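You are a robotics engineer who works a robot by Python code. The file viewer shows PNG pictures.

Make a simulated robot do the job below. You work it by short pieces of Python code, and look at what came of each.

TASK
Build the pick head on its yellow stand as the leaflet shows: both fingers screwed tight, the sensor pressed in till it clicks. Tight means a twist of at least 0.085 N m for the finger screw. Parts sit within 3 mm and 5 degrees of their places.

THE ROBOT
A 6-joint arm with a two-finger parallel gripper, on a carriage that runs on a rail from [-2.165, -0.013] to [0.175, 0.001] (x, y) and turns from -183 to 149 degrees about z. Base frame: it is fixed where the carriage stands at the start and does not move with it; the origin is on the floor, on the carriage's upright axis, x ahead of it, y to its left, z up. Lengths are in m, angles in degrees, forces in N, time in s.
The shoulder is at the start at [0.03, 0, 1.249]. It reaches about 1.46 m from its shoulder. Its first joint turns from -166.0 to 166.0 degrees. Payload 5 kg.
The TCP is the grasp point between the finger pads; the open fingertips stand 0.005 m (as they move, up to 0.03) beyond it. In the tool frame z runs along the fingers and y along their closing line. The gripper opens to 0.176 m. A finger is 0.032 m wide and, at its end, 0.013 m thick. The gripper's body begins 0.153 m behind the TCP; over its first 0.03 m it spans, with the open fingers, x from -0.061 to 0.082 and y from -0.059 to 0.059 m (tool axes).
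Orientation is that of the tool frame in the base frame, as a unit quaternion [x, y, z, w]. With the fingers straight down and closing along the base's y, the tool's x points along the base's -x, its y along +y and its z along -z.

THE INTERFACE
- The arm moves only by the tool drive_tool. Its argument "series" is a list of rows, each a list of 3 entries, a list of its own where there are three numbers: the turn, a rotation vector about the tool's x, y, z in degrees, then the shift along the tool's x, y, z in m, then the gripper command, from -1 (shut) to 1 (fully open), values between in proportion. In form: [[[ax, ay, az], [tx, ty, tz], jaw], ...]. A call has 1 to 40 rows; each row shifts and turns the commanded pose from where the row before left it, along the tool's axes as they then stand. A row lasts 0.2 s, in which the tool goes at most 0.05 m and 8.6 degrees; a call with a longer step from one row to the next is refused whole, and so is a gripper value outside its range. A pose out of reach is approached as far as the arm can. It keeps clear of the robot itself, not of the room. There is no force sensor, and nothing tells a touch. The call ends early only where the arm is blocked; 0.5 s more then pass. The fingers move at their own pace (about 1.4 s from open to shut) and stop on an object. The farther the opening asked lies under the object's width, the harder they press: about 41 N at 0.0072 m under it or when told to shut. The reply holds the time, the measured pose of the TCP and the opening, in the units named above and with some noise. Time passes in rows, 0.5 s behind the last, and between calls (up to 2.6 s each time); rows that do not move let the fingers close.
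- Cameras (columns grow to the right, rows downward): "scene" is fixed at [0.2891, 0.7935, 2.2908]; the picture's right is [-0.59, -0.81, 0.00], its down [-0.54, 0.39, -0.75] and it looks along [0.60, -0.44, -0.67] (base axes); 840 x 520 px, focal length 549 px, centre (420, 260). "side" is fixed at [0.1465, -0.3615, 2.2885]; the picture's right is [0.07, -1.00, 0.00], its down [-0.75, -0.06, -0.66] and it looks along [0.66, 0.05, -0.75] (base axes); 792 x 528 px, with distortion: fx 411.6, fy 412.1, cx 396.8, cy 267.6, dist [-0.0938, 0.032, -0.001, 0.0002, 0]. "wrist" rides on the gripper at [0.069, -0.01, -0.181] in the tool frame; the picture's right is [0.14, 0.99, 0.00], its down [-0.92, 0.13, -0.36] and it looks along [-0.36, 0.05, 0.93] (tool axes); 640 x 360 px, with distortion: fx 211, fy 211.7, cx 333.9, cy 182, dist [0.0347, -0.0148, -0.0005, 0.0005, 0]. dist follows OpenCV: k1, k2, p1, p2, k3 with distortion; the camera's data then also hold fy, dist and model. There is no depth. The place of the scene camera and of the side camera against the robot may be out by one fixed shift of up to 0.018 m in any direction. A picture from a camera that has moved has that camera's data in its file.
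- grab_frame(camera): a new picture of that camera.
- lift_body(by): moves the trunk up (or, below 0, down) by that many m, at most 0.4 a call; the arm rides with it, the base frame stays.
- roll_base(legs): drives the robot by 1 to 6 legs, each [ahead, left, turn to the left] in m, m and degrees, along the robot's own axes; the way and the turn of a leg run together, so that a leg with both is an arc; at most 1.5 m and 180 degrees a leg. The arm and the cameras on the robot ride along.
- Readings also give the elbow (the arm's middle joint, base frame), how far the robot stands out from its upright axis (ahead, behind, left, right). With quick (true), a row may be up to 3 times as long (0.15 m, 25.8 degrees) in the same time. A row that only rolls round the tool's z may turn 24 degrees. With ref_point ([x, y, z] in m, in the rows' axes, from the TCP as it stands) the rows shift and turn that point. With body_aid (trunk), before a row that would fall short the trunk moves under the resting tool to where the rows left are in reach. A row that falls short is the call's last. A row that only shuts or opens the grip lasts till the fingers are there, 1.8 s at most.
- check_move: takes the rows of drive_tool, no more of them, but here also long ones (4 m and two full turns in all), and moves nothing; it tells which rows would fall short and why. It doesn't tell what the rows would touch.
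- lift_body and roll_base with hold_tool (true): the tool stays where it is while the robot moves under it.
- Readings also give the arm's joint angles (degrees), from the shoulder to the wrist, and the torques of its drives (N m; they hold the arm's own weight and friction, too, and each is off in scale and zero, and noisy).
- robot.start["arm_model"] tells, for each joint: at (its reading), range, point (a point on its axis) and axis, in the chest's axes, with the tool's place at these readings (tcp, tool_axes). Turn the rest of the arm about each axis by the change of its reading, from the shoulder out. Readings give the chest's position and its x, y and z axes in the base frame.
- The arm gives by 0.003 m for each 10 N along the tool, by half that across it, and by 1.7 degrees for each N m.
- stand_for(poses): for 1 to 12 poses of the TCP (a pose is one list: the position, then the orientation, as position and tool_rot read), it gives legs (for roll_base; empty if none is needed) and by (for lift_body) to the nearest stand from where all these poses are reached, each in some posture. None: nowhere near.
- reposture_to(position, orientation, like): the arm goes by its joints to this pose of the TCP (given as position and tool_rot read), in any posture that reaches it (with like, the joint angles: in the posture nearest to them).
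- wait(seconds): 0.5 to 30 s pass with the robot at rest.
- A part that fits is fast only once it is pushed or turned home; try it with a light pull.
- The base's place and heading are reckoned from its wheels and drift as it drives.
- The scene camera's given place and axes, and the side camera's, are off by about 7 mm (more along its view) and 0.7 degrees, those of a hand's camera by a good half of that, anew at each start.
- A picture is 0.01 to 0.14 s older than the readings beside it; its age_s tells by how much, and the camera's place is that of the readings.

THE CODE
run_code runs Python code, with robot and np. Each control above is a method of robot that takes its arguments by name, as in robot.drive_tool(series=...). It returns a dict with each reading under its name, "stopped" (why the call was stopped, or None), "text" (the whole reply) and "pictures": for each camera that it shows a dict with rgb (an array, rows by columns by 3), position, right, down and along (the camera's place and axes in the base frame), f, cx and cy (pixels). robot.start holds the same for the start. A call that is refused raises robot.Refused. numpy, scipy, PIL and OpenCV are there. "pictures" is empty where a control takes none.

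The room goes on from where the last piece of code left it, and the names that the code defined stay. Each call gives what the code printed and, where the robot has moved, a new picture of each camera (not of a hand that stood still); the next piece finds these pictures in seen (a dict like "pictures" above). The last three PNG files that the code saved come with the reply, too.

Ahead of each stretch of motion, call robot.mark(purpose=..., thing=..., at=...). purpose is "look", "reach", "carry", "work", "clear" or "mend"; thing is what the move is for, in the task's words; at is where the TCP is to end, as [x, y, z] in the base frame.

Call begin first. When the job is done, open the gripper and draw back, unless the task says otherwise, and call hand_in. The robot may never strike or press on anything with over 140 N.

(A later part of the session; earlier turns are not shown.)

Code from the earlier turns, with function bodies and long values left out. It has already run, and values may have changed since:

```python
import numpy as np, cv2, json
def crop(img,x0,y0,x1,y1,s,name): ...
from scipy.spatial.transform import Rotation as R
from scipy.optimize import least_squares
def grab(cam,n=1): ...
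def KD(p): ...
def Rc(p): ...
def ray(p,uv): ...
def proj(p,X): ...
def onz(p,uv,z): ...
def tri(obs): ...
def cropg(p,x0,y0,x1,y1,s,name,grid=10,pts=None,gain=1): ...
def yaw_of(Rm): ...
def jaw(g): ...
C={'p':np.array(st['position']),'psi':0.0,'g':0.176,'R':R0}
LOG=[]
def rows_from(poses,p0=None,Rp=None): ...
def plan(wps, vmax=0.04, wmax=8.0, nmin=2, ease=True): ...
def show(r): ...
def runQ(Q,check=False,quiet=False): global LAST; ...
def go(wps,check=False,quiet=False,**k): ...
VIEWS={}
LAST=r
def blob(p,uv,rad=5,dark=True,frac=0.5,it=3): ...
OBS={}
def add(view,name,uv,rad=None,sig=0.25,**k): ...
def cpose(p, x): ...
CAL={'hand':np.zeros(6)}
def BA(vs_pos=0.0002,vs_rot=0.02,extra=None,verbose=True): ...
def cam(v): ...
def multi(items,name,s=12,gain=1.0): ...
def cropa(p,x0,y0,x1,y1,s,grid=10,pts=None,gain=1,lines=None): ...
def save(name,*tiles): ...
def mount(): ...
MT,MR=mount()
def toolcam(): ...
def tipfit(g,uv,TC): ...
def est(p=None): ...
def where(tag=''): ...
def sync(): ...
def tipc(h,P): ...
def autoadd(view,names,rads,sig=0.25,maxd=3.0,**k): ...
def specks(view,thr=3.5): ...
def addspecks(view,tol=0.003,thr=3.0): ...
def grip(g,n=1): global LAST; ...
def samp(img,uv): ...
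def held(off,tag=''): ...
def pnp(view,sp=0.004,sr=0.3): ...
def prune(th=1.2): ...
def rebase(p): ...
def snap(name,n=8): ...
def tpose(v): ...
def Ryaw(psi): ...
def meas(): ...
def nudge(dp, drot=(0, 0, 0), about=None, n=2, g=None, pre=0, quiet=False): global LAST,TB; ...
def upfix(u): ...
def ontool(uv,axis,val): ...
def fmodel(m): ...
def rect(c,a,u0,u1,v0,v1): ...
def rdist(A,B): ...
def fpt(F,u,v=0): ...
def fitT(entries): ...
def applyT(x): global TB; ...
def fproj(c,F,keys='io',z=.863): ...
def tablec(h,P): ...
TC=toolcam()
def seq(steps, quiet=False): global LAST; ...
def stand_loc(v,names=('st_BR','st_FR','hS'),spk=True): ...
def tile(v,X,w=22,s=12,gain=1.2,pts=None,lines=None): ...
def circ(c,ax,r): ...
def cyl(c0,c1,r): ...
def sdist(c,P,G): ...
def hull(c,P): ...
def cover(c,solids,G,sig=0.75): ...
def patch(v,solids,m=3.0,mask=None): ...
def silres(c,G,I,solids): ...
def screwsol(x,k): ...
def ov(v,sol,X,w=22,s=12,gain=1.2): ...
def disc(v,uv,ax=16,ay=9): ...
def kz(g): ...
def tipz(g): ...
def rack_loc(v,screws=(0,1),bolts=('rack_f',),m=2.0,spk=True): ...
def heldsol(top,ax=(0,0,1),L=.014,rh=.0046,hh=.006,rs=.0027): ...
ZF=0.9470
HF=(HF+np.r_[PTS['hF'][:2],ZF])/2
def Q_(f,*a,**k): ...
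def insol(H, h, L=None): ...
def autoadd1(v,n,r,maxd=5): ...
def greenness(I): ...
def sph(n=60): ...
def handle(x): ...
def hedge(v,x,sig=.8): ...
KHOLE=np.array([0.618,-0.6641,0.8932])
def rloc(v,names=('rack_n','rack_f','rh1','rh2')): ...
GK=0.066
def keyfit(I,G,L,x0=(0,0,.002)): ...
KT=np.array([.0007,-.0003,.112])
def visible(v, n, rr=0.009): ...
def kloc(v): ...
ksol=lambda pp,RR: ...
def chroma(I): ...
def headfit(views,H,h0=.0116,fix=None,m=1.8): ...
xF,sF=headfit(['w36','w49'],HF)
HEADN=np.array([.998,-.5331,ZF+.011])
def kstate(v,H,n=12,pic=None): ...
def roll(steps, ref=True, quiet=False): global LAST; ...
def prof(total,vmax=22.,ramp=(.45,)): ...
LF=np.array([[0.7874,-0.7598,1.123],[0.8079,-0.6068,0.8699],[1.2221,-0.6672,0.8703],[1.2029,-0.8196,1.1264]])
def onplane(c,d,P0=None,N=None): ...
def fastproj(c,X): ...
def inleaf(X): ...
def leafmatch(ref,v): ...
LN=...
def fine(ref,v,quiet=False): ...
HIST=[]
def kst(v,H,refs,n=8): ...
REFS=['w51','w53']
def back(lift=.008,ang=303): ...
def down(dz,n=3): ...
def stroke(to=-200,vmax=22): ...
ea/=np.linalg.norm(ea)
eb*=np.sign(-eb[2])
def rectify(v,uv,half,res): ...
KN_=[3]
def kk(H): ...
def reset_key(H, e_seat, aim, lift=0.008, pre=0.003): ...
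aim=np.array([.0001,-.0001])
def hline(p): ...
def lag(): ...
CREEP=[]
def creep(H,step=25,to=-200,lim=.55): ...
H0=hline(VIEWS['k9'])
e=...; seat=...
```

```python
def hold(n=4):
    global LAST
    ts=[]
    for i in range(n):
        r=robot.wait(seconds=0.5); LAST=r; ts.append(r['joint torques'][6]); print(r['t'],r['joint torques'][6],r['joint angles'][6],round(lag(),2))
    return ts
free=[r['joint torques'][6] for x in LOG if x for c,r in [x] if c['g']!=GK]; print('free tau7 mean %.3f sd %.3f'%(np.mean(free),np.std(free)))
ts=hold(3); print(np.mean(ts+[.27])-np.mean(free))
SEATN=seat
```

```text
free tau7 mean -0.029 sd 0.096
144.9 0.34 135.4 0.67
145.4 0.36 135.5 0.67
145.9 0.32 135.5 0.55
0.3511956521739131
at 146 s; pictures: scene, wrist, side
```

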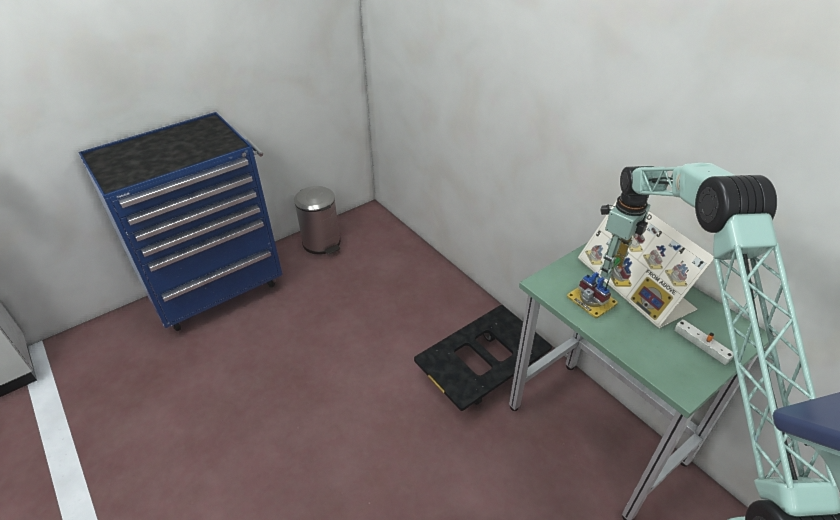

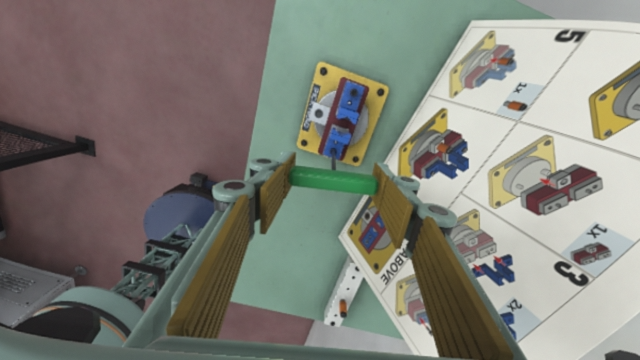

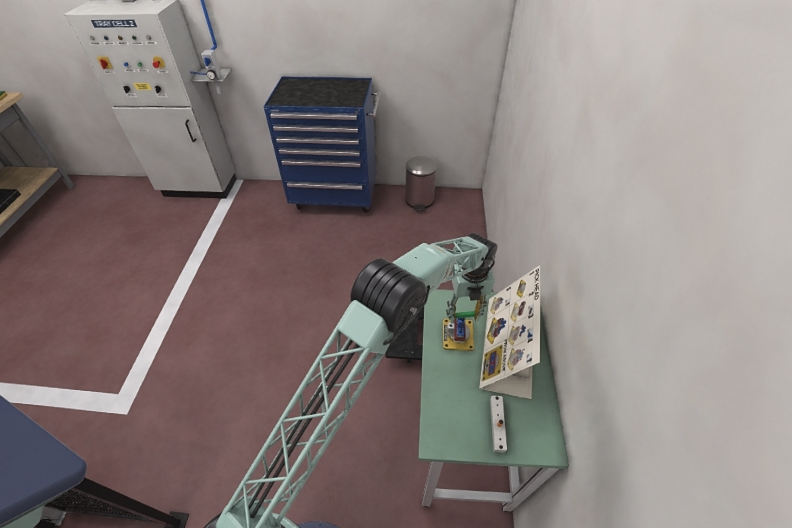

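```python
HEADF=np.array([(xF[0]+HF[0])/2-.0002,(xF[1]+HF[1])/2-.0001,ZF+.011]); print(HEADF)
robot.mark(purpose='carry',thing='hex key',at=[1.078,-0.532,1.074])
r=roll([(0.001,1.5),(.004,0),(.012,0),(.018,4),(.011,8)]+[(0,a) for a in [16]+[23.5]*6+[16]])
ps=130; off=np.array([-.0012,.0013,0]); tg=HEADF+[0,0,.004]-Ryaw(ps).apply(KT)+off; print(tg,C['p'])
TB=R.identity()
wps=[((1.068,tg[1],C['p'][2]),105,GK),(tg+[0,0,.022],122,GK),(tg+[0,0,.008],ps,GK),(tg,ps,GK)]
r=go(wps,vmax=.02,wmax=8.4)
e,pp,RR=kst('f0',HEADF,REFS,12)
save('a.png',ov('f0',[],HEADF,16,18,1.7),ov('f0',insol(HEADF-[0,0,.011],.011)+ksol(pp,RR),HEADF,16,18,1.7))
```

```text
[ 1.0778 -0.5321  0.958 ]
t 149.4 pos [ 0.9989 -0.5306  1.1077] dev mm [ 1.3  0.9 -0.1] yaw 16.32 (cmd 16.50) tilt [-0.1  -0.13] gap 0.0793 stop None
   q [33.6, 50.2, 0.0, 68.9, -0.2, 60.8, -49.8] tau [0.57, -70.9, 0.5, -14.54, -0.29, 0.89, -0.11]
[ 1.0759 -0.5305  1.074 ] [ 0.9976 -0.5315  1.1078]
t 153.0 pos [ 1.0782 -0.5304  1.0746] dev mm [2.3 0.1 0.6] yaw 130.10 (cmd 130.00) tilt [0.26 0.01] gap 0.0793 stop None
   q [31.2, 58.4, 0.0, 54.9, 0.0, 66.6, -161.3] tau [1.08, -76.31, 1.81, -15.98, -0.58, 0.93, -0.27]
f0 psi 130 ref w51 tip-head [0.08 0.64 0.58] true-cmd [ 0.89 -0.57 -3.43] yaw-cmd 0.10 tau2 -76.3 tau7 -0.27 q7 -161.3 gap 0.0793
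at 153 s; pictures: scene, wrist, side, a.png
```

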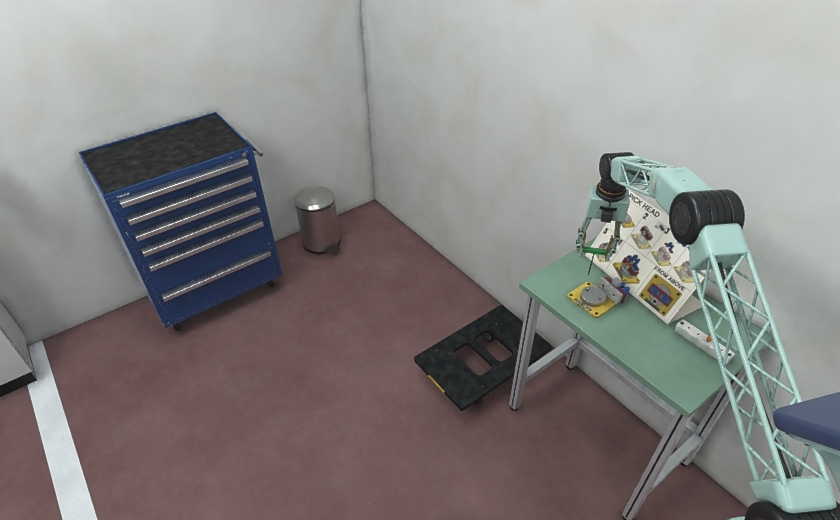

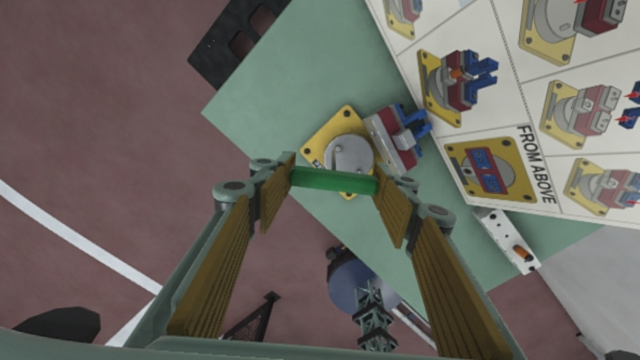

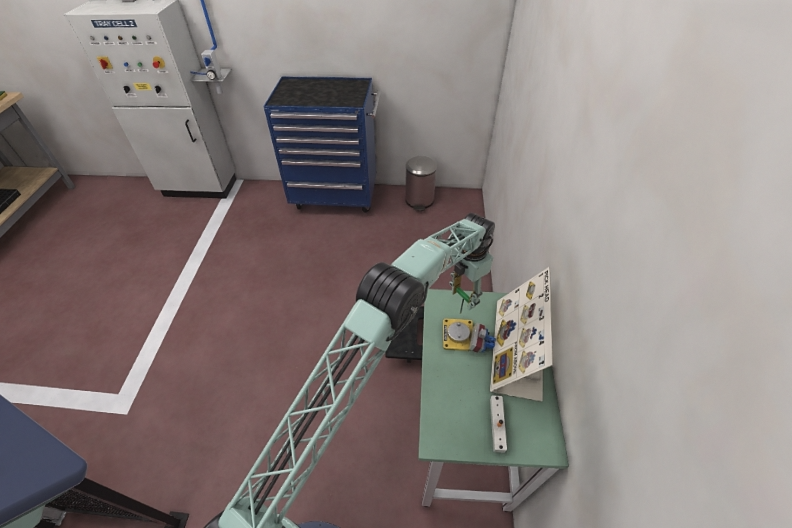

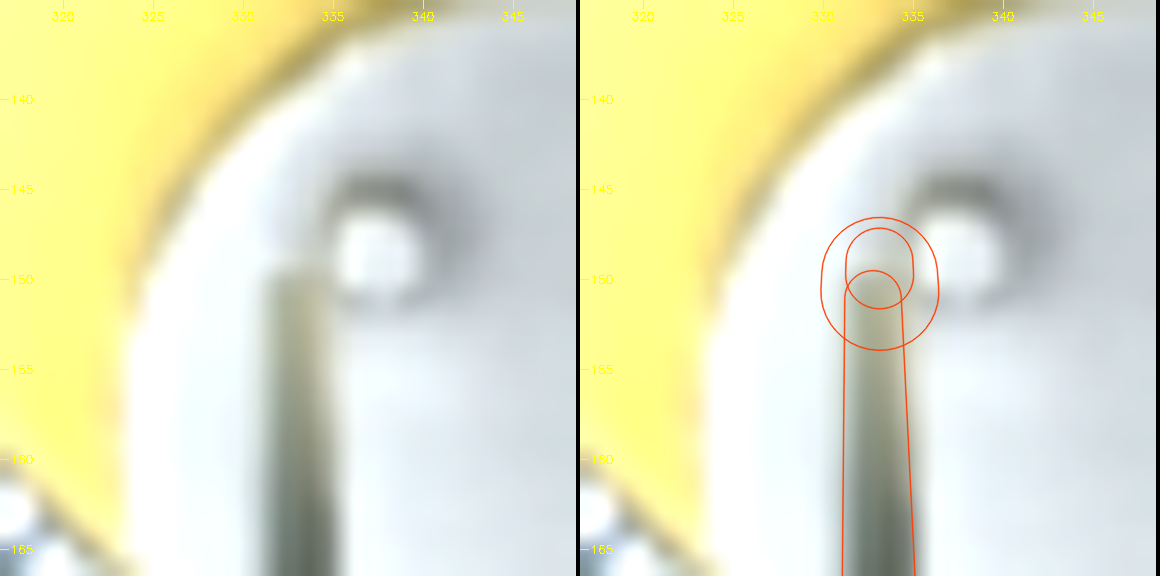

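```python
S6=grab('scene',24); D6=grab('side',24); p=VIEWS['f0']
save('a.png',cropa(p,330,80,450,190,10,gain=1.3))
save('b.png',cropa(S6,565,255,660,330,12,gain=1.2))
save('c.png',cropa(D6,435,300,520,370,13,gain=1.2))
```

```text
at 153 s; pictures: a.png, b.png, c.png
```

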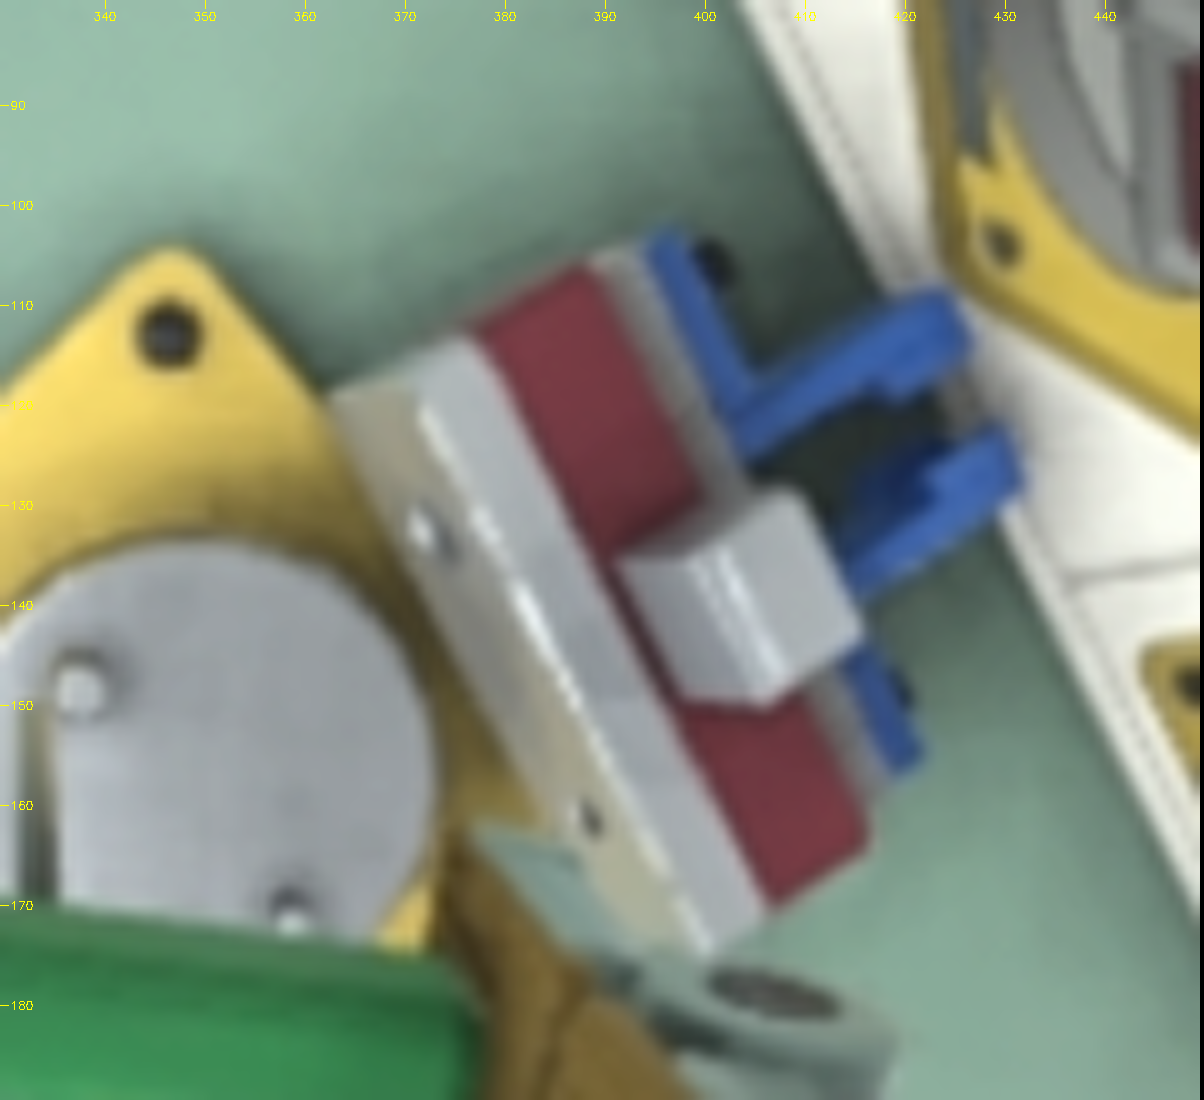

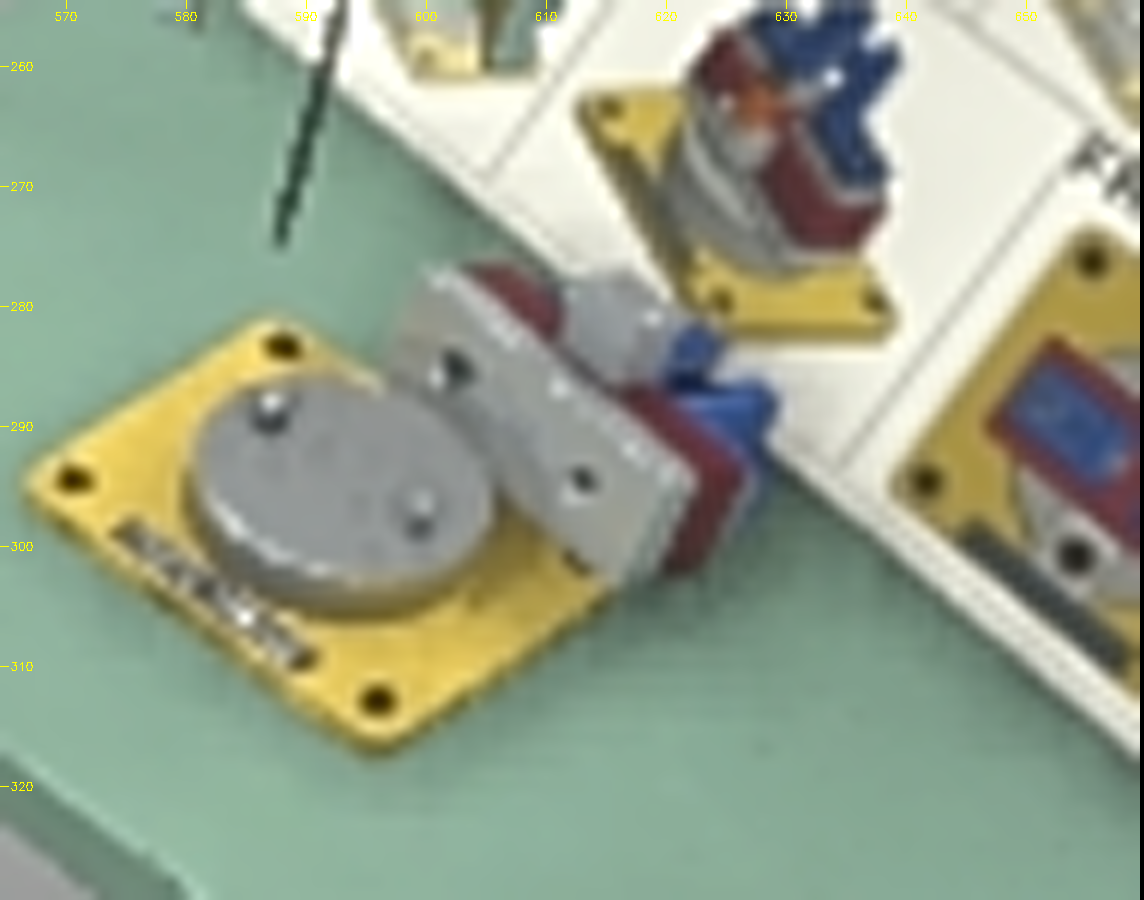

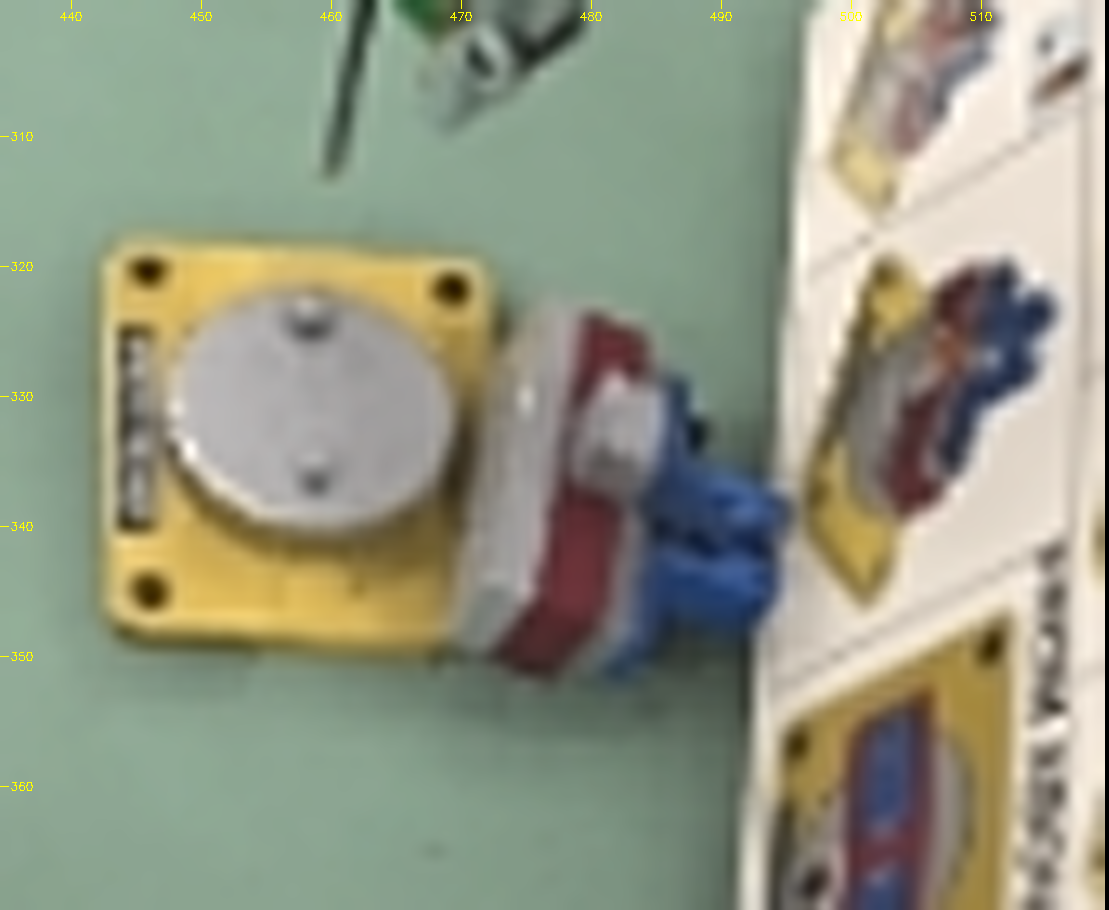

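```python
for k in [k for k in OBS if k[0]=='f0']: del OBS[k]
CAL['f0']=np.zeros(6)
autoadd('f0',['st_BL','st_FL','rack_n'],[.009,.009,.0085],maxd=3); pnp('f0',.0015,.06); addspecks('f0',.002,2.0); pnp('f0',.0015,.06)
VIEWS['S6']=S6; VIEWS['D6']=D6
cS=cam('S'); cD=cam('D'); cW=cam('f0')
save('a.png',cropa(S6,560,180,740,340,6),)
save('b.png',cropa(D6,470,255,570,410,7))
cropg(VIEWS['f0'],0,0,640,360,2,'c.png',grid=20)
```

```text
st_BL [347.4 113.3] [-0.88 -0.28]
st_FL [307.9 150.5] [-1.07  0.2 ]
rack_n [532.4 268.3] [-0.15  0.48]
f0 3 pts; shift (base) mm [-1.27 -0.97 -1.47] rot (base) deg [-0.01  0.    0.01] rms 0.1
f0 5 specks 5 matched
f0 7 pts; shift (base) mm [-1.4 -1.3 -0.9] rot (base) deg [ 0.01 -0.02 -0.01] rms 0.21
at 153 s; pictures: a.png, b.png, c.png
```

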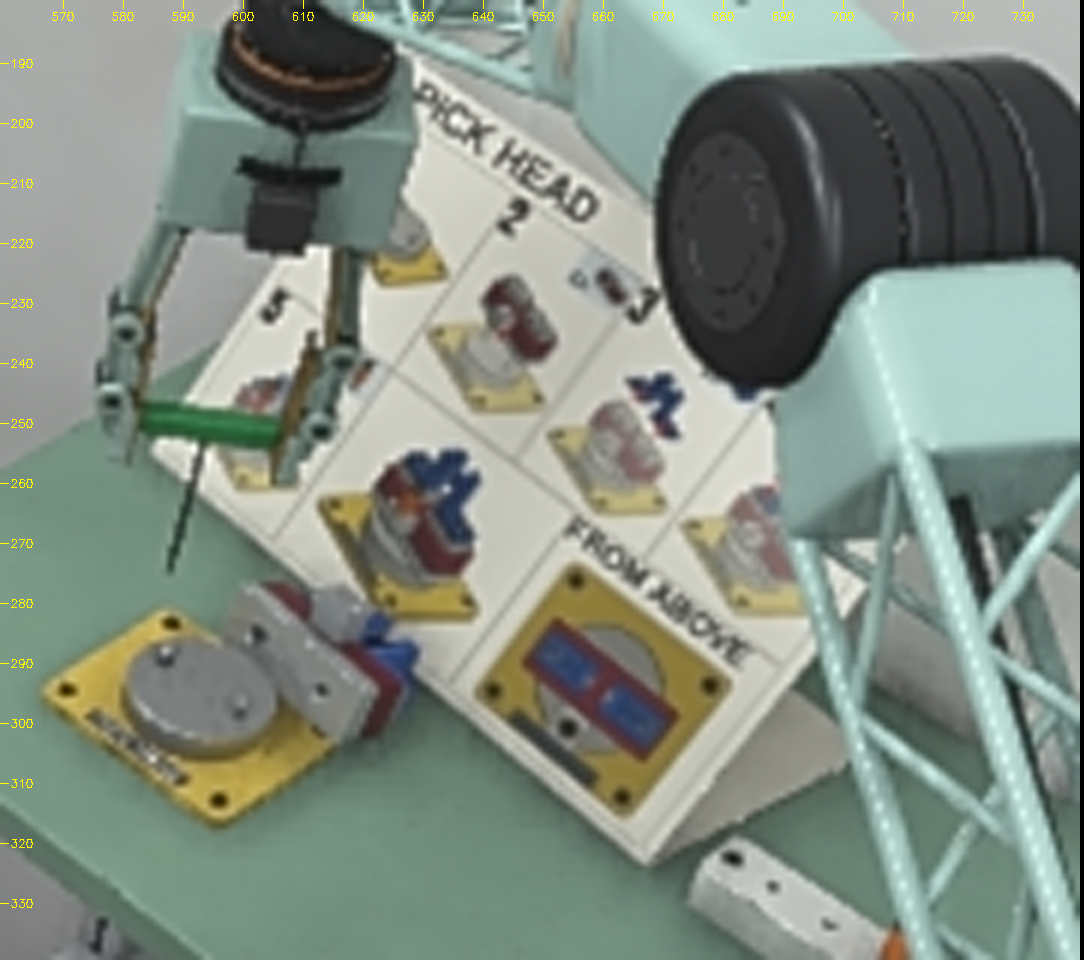

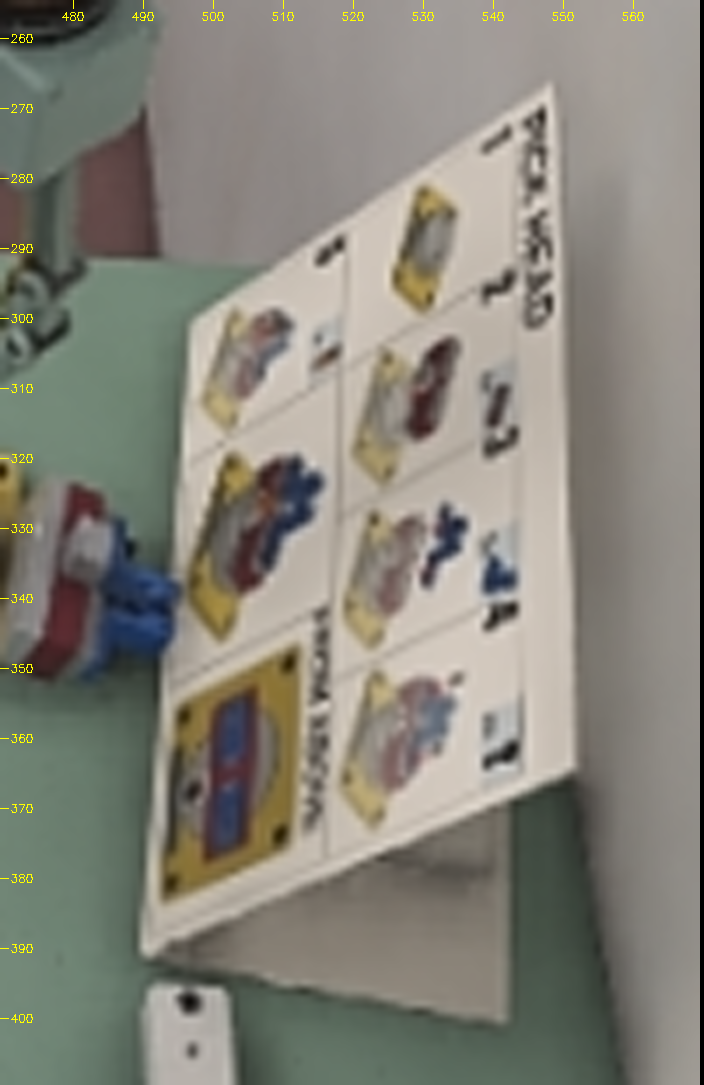

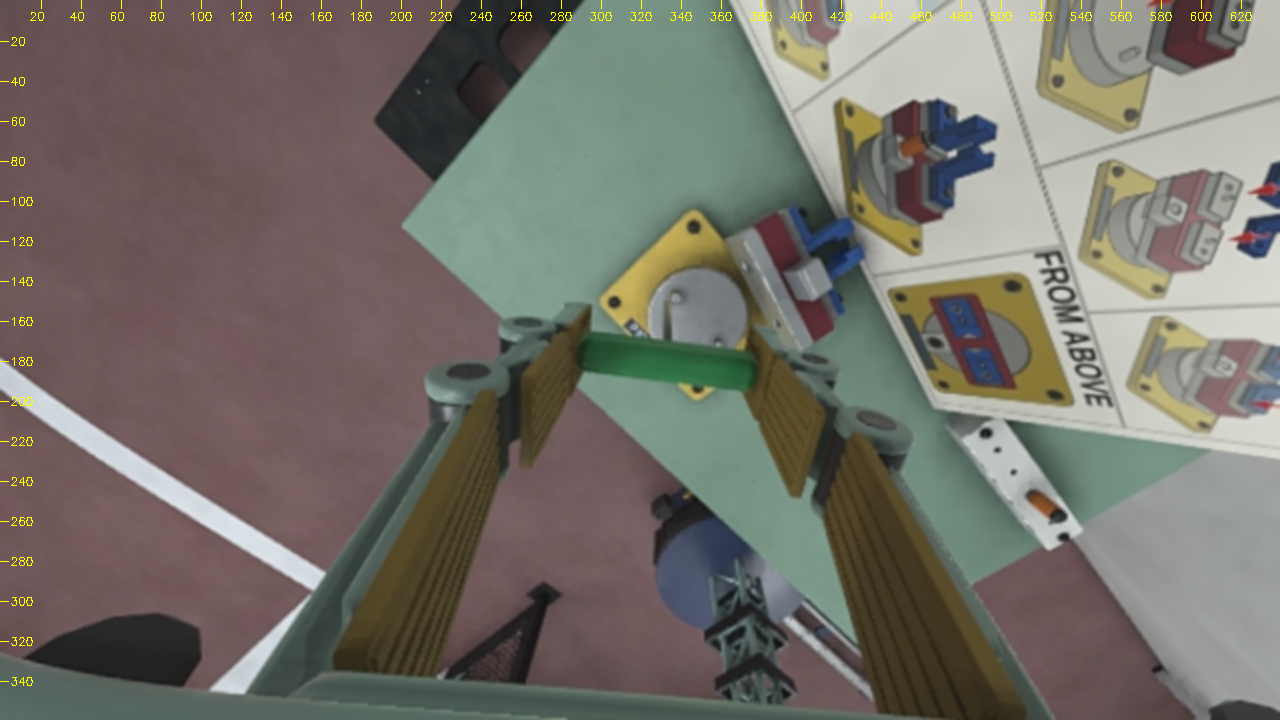

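```python
for n,old,obs in [('BR',[(cS,(659,327.3)),(cD,(479,387.5))],[(cS,(667.3,323.8)),(cD,(489.8,391))]),('BL',[(cS,(577.5,257.3)),(cD,(488.4,298.7))],[(cS,(584.3,254.7)),(cD,(496.8,301))])]:
    a=tri(old)[0]; b=tri(obs)[0]; print(n,a,b,np.round((b-a)*1e3,1))
for n,z,a,b in [('TL',1.1264,(539.8,264.8),(548.5,266.3)),('TR',1.123,(539.8,362.8),(552,364.5)),('back',.865,(531,398.5),(542,401))]:
    print(n,onz(cD,b,z),np.round((onz(cD,b,z)-onz(cD,a,z))*1e3,1))
print('wrist BR',onz(cW,(466,203),.868))
hb_=tri([(cS,(602.3,285.5)),(cW,(373,133))]); hs_=tri([(cS,(613,294.5)),(cW,(388.5,161.5))]); print(hb_,hs_,np.linalg.norm(hb_[0]-hs_[0]))
AO=[(cS,(602.3,285.5),(.028,0,0)),(cS,(613,294.5),(-.028,0,0)),(cW,(373,133),(.028,0,0)),(cW,(388.5,161.5),(-.028,0,0)),
    (cW,(409.3,128.3),(.013,.048,.0343)),(cW,(416,143),(-.013,.048,.0343)),(cW,(424.3,108.3),(.019,.012,.0895)),(cW,(432,128),(-.019,.012,.0895)),
    (cW,(362,118.5),(.054,-.020,0)),(cW,(400.3,175.3),(-.054,.020,0)),(cS,(622.3,295.3),(-.054,.020,0)),(cS,(600.5,277),(.054,.020,0)),(cW,(397,102.3),(.050,.012,.054)),(cW,(422,155.3),(-.050,.012,.054))]
def f(x): Rb=R.from_rotvec(x[3:]); return np.concatenate([proj(c,x[:3]+Rb.apply(P))-u for c,u,P in AO])
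s=least_squares(f,np.r_[1.03,-.585,.89,(R.from_euler('z',-11,degrees=True)*R.from_euler('x',100,degrees=True)).as_rotvec()],loss='soft_l1',f_scale=.5)
AP=s.x[:3]; AR=R.from_rotvec(s.x[3:]); print(AP,AR.as_euler('ZYX',degrees=True),np.round(s.fun.reshape(-1,2),1).tolist()); print(AR.as_matrix())
def box(x0,x1,y0,y1,z0,z1): return np.array([[x,y,z] for x in(x0,x1) for y in(y0,y1) for z in(z0,z1)])*1e-3
PARTS=[box(-55,55,-21,21,0,38),box(-13,13,21,48,17,34.3),box(6,52,-13,13,38,46.3),box(-52,-6,-13,13,38,46.3),box(12.5,50,-12,12,46.3,54.2),box(-50,-12.5,-12,12,46.3,54.2),box(6.8,19,-12,12,46.3,89.8),box(-19,-6.8,-12,12,46.3,89.8)]
def aparts(P,Rb,hF=.0114,hN=.006): return [P+Rb.apply(b) for b in PARTS+[cyl([.04,0,.0542+hF],[.04,0,.0542+hF-.006],.0046),cyl([-.04,0,.0542+hN],[-.04,0,.0542+hN-.006],.0046)]]
save('a.png',cropa(VIEWS['f0'],350,90,445,185,12,gain=1.3,lines=[hull(cW,b) for b in aparts(AP,AR)]))
print([round(b[:,2].min(),4) for b in aparts(AP,AR)])
```

```text
BR [ 0.8071 -0.6057  0.8729] [ 0.7995 -0.6459  0.8686] [ -7.6 -40.1  -4.3]
BL [ 1.2221 -0.6672  0.8703] [ 1.2173 -0.704   0.8661] [ -4.8 -36.8  -4.1]
TL [ 1.1971 -0.8519  1.1264] [ -5.2 -32.5   0. ]
TR [ 0.7825 -0.7979  1.123 ] [ -3.8 -38.3   0. ]
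back [ 0.7736 -0.8352  0.865 ] [ -7.4 -39.3   0. ]
wrist BR [ 0.802 -0.645  0.868]
(array([ 1.0444, -0.5917,  0.8959]), [array([0.1, 0. ]), array([-0.1, -0. ])]) (array([ 0.9891, -0.5815,  0.8996]), [array([ 0., -0.]), array([-0.1, -0. ])]) 0.056353463509384444
[ 1.0166 -0.5868  0.8959] [-11.1369   2.2592 104.9231] [[0.1, 0.2], [-0.2, 0.5], [0.1, -0.2], [-0.5, -0.4], [0.1, -0.1], [0.6, 0.5], [-1.0, -0.4], [0.2, 0.3], [-0.4, 1.4], [-0.1, -0.0], [-2.2, -0.3], [-0.7, 0.1], [0.5, -0.2], [0.5, 0.0]]
[[ 0.9804 -0.0124 -0.1966]
 [-0.193  -0.26   -0.9461]
 [-0.0394  0.9655 -0.2573]]
[np.float64(0.8637), np.float64(0.9069), np.float64(0.8694), np.float64(0.8717), np.float64(0.8684), np.float64(0.8709), np.float64(0.8605), np.float64(0.8615), np.float64(0.873), np.float64(0.8776)]
at 153 s; pictures: a.png
```

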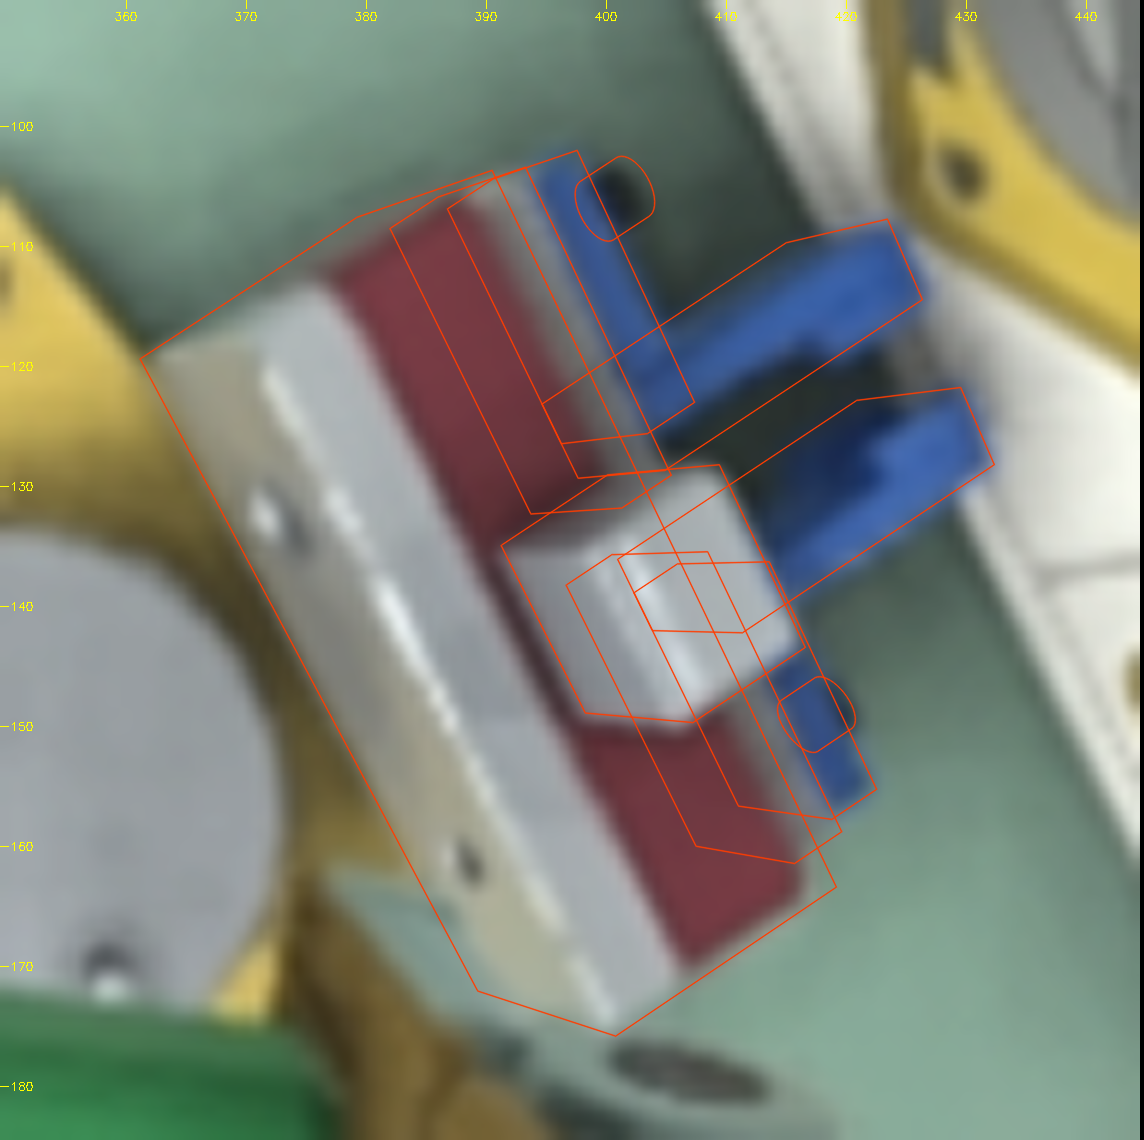

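```python
ps=grab('scene',8); pd=grab('side',8); pw=grab('wrist',8)
save('a.png',cropa(ps,0,0,840,520,1.5,grid=50))
save('b.png',cropa(pd,0,0,792,528,1.5,grid=50))
save('c.png',cropa(pw,0,0,640,360,2,grid=50))
print(list(VIEWS.keys()))
```

```text
['roll', 'w1', 'w2', 'S', 'D', 'w0', 'w3', 'w4', 'w5', 'w6', 'w7', 'w8', 'w9', 'w10', 'w11', 'w12', 'w13', 'w14', 'w15', 'w16', 'w17', 'w18', 'w19', 'w20', 'w21', 'w22', 'w23', 'w24', 'w25', 'w26', 'w27', 'w28', 'w29', 'w30', 'w31', 'w32', 'w33', 'w34', 'w35', 'w36', 'w37', 'w38', 'w39', 'w40', 'w41', 'w42', 'w43', 'w44', 'w45', 'w46', 'w47', 'w48', 'w49', 'w50', 'w51', 'w52', 'w53', 'k1', 'k2', 'k3', 'k4', 'k5', 'k6', 'k7', 'k8', 'k9', 'k10', 'k11', 'k12', 'f0', 'S6', 'D6']
at 153 s; pictures: a.png, b.png, c.png
```

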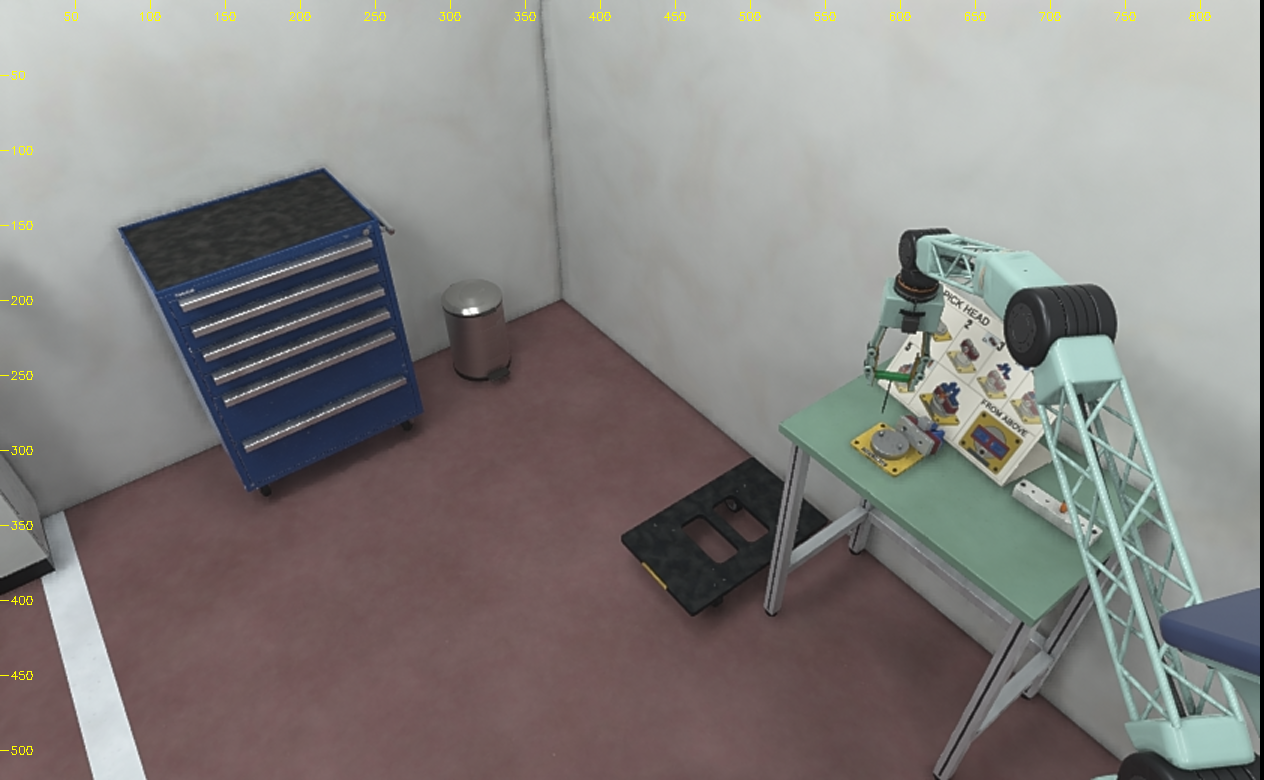

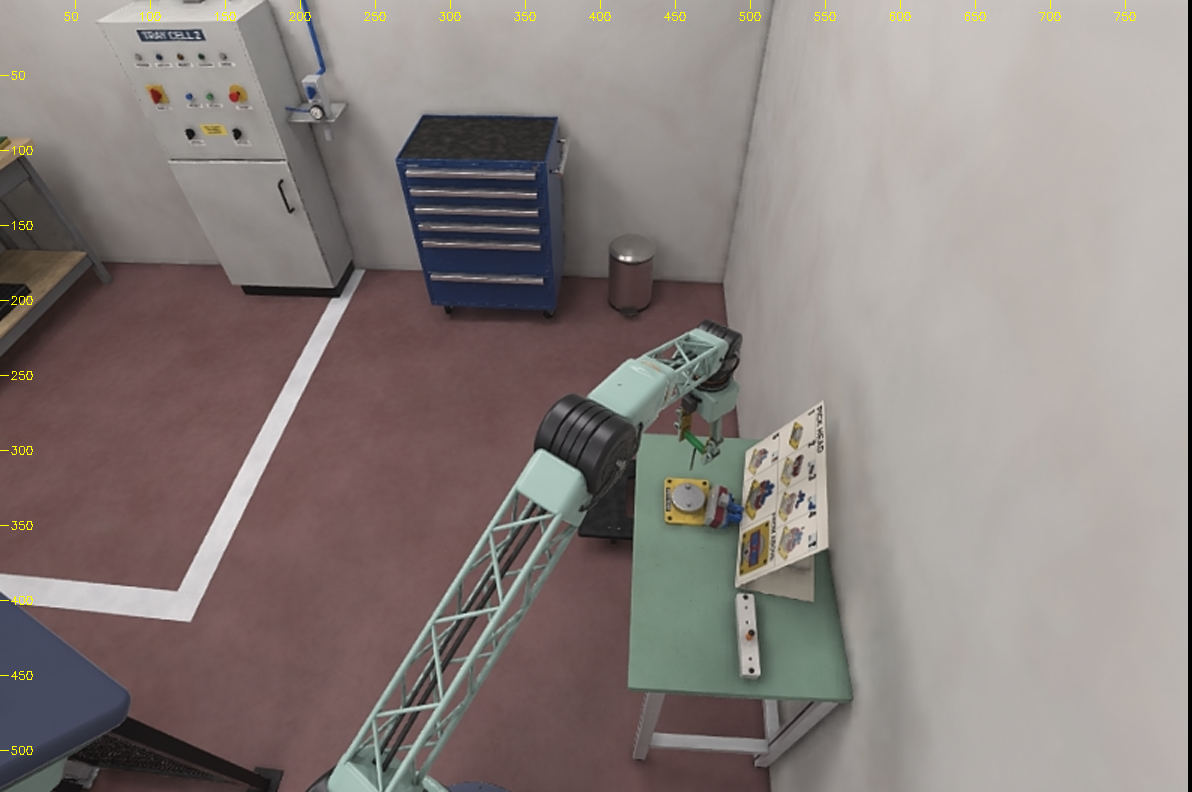

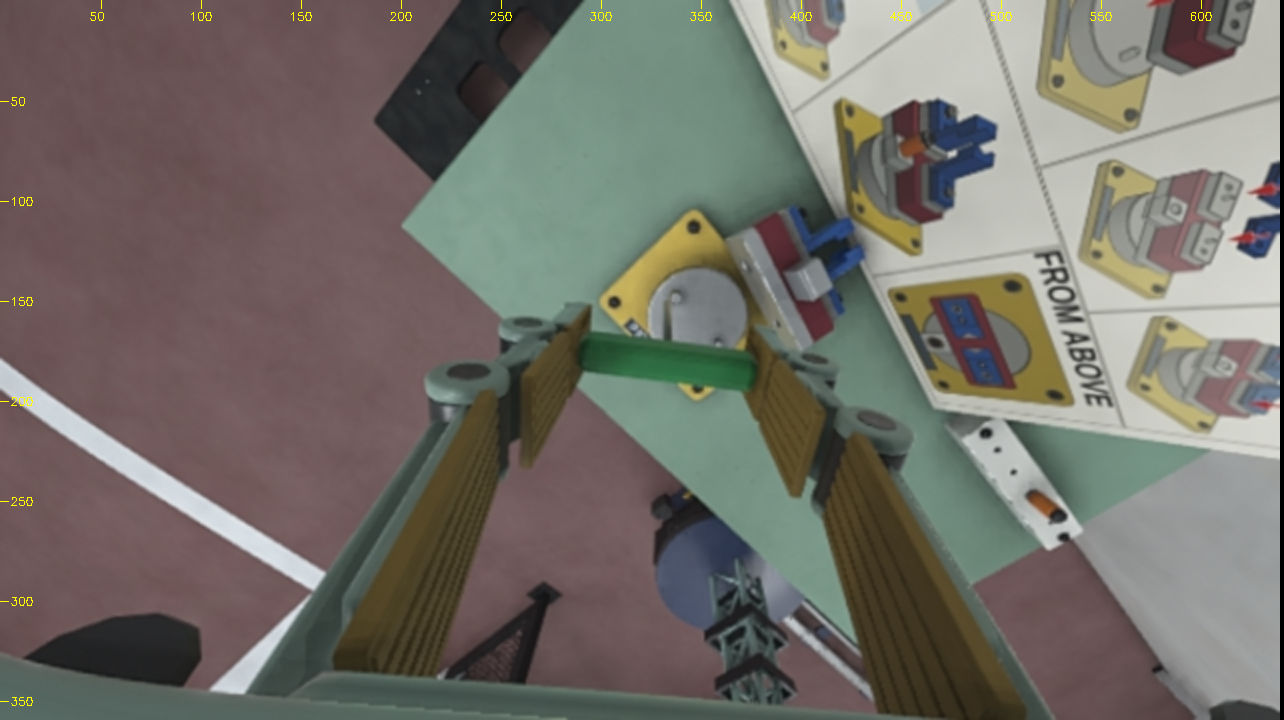

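```python
for v in VIEWS:
    if v[0]=='w' and 'C' in VIEWS[v] and int(v[1:])>=40:
        c=VIEWS[v]['C']; print(v,np.round(c['p'],4),round(c['psi'],1),c['g'],'true-cmd',np.round((tpose(v)[0]-c['p'])*1e3,2))
print(KT,KHOLE,hline(pw),H0)
ks=[cyl([0,0,0],KT,.0022)]
save('a.png',cropa(pw,300,130,370,200,10,lines=[hull(TC,s) for s in ks]),cropa(VIEWS['k1'],300,130,370,200,10,lines=[hull(TC,s) for s in ks]))
save('b.png',cropa(pw,340,80,460,200,8,lines=[hull(cam('f0'),s) for s in aparts(AP,AR)]),cropa(pw,340,80,460,200,8))
rs=[robot.grab_frame(camera='wrist') for i in range(4)]
for r in rs: print({k:r[k] for k in r if k not in('pictures','text')})
print(rs[0]['text'])
```

```text
w40 [ 0.7354 -0.6451  0.9789] -30.0 0.0 true-cmd [ 0.67 -0.87  0.19]
w41 [ 0.9948 -0.5313  0.989 ] 0.0 0.0 true-cmd [ 0.5  -0.69 -1.48]
w42 [ 0.9949 -0.5318  0.9815] 0.0 0.0 true-cmd [ 0.33 -0.26 -1.63]
w43 [ 0.9949 -0.5318  0.9732] 0.0 0.0 true-cmd [ 0.22 -1.22 -0.12]
w44 [ 0.9769 -0.5318  1.0152] 0.0 0.036 true-cmd [ 1.08 -0.01 -0.41]
w45 [ 0.618 -0.664  1.018] 0.5 0.1 true-cmd [ 0.89 -1.27  0.12]
w46 [ 0.6171 -0.6628  0.9784] 0.5 0.1 true-cmd [ 0.95  0.19 -0.01]
w47 [ 0.6171 -0.664   0.9784] 0.5 0.066 true-cmd [ 0.93 -0.66  0.42]
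w48 [ 0.86 -0.53  1.09] 60.0 0.066 true-cmd [ 0.78 -0.65 -0.73]
w49 [ 0.9965 -0.5316  1.0776] 130.0 0.066 true-cmd [ 0.67 -1.13 -0.3 ]
w50 [ 0.9967 -0.5311  1.0718] 130.0 0.066 true-cmd [ 1.15 -1.25  0.33]
w51 [ 0.9963 -0.531   1.0658] 130.0 0.066 true-cmd [ 1.04 -1.6   2.74]
w52 [ 0.9971 -0.5306  1.0658] 61.0 0.066 true-cmd [ 0.9  -2.23  2.67]
w53 [ 0.9962 -0.5314  1.0658] -200.0 0.066 true-cmd [ 1.17 -1.44  1.91]
[ 0.0007 -0.0003  0.112 ] [ 0.618  -0.6641  0.8932] (np.float64(6.69), np.float64(189.6)) (np.float64(7.73), np.float64(189.65))
{'stopped': None, 'taken': ''}
{'stopped': None, 'taken': ''}
{'stopped': None, 'taken': ''}
{'stopped': None, 'taken': ''}
taken
at 153 s; pictures: a.png, b.png
```

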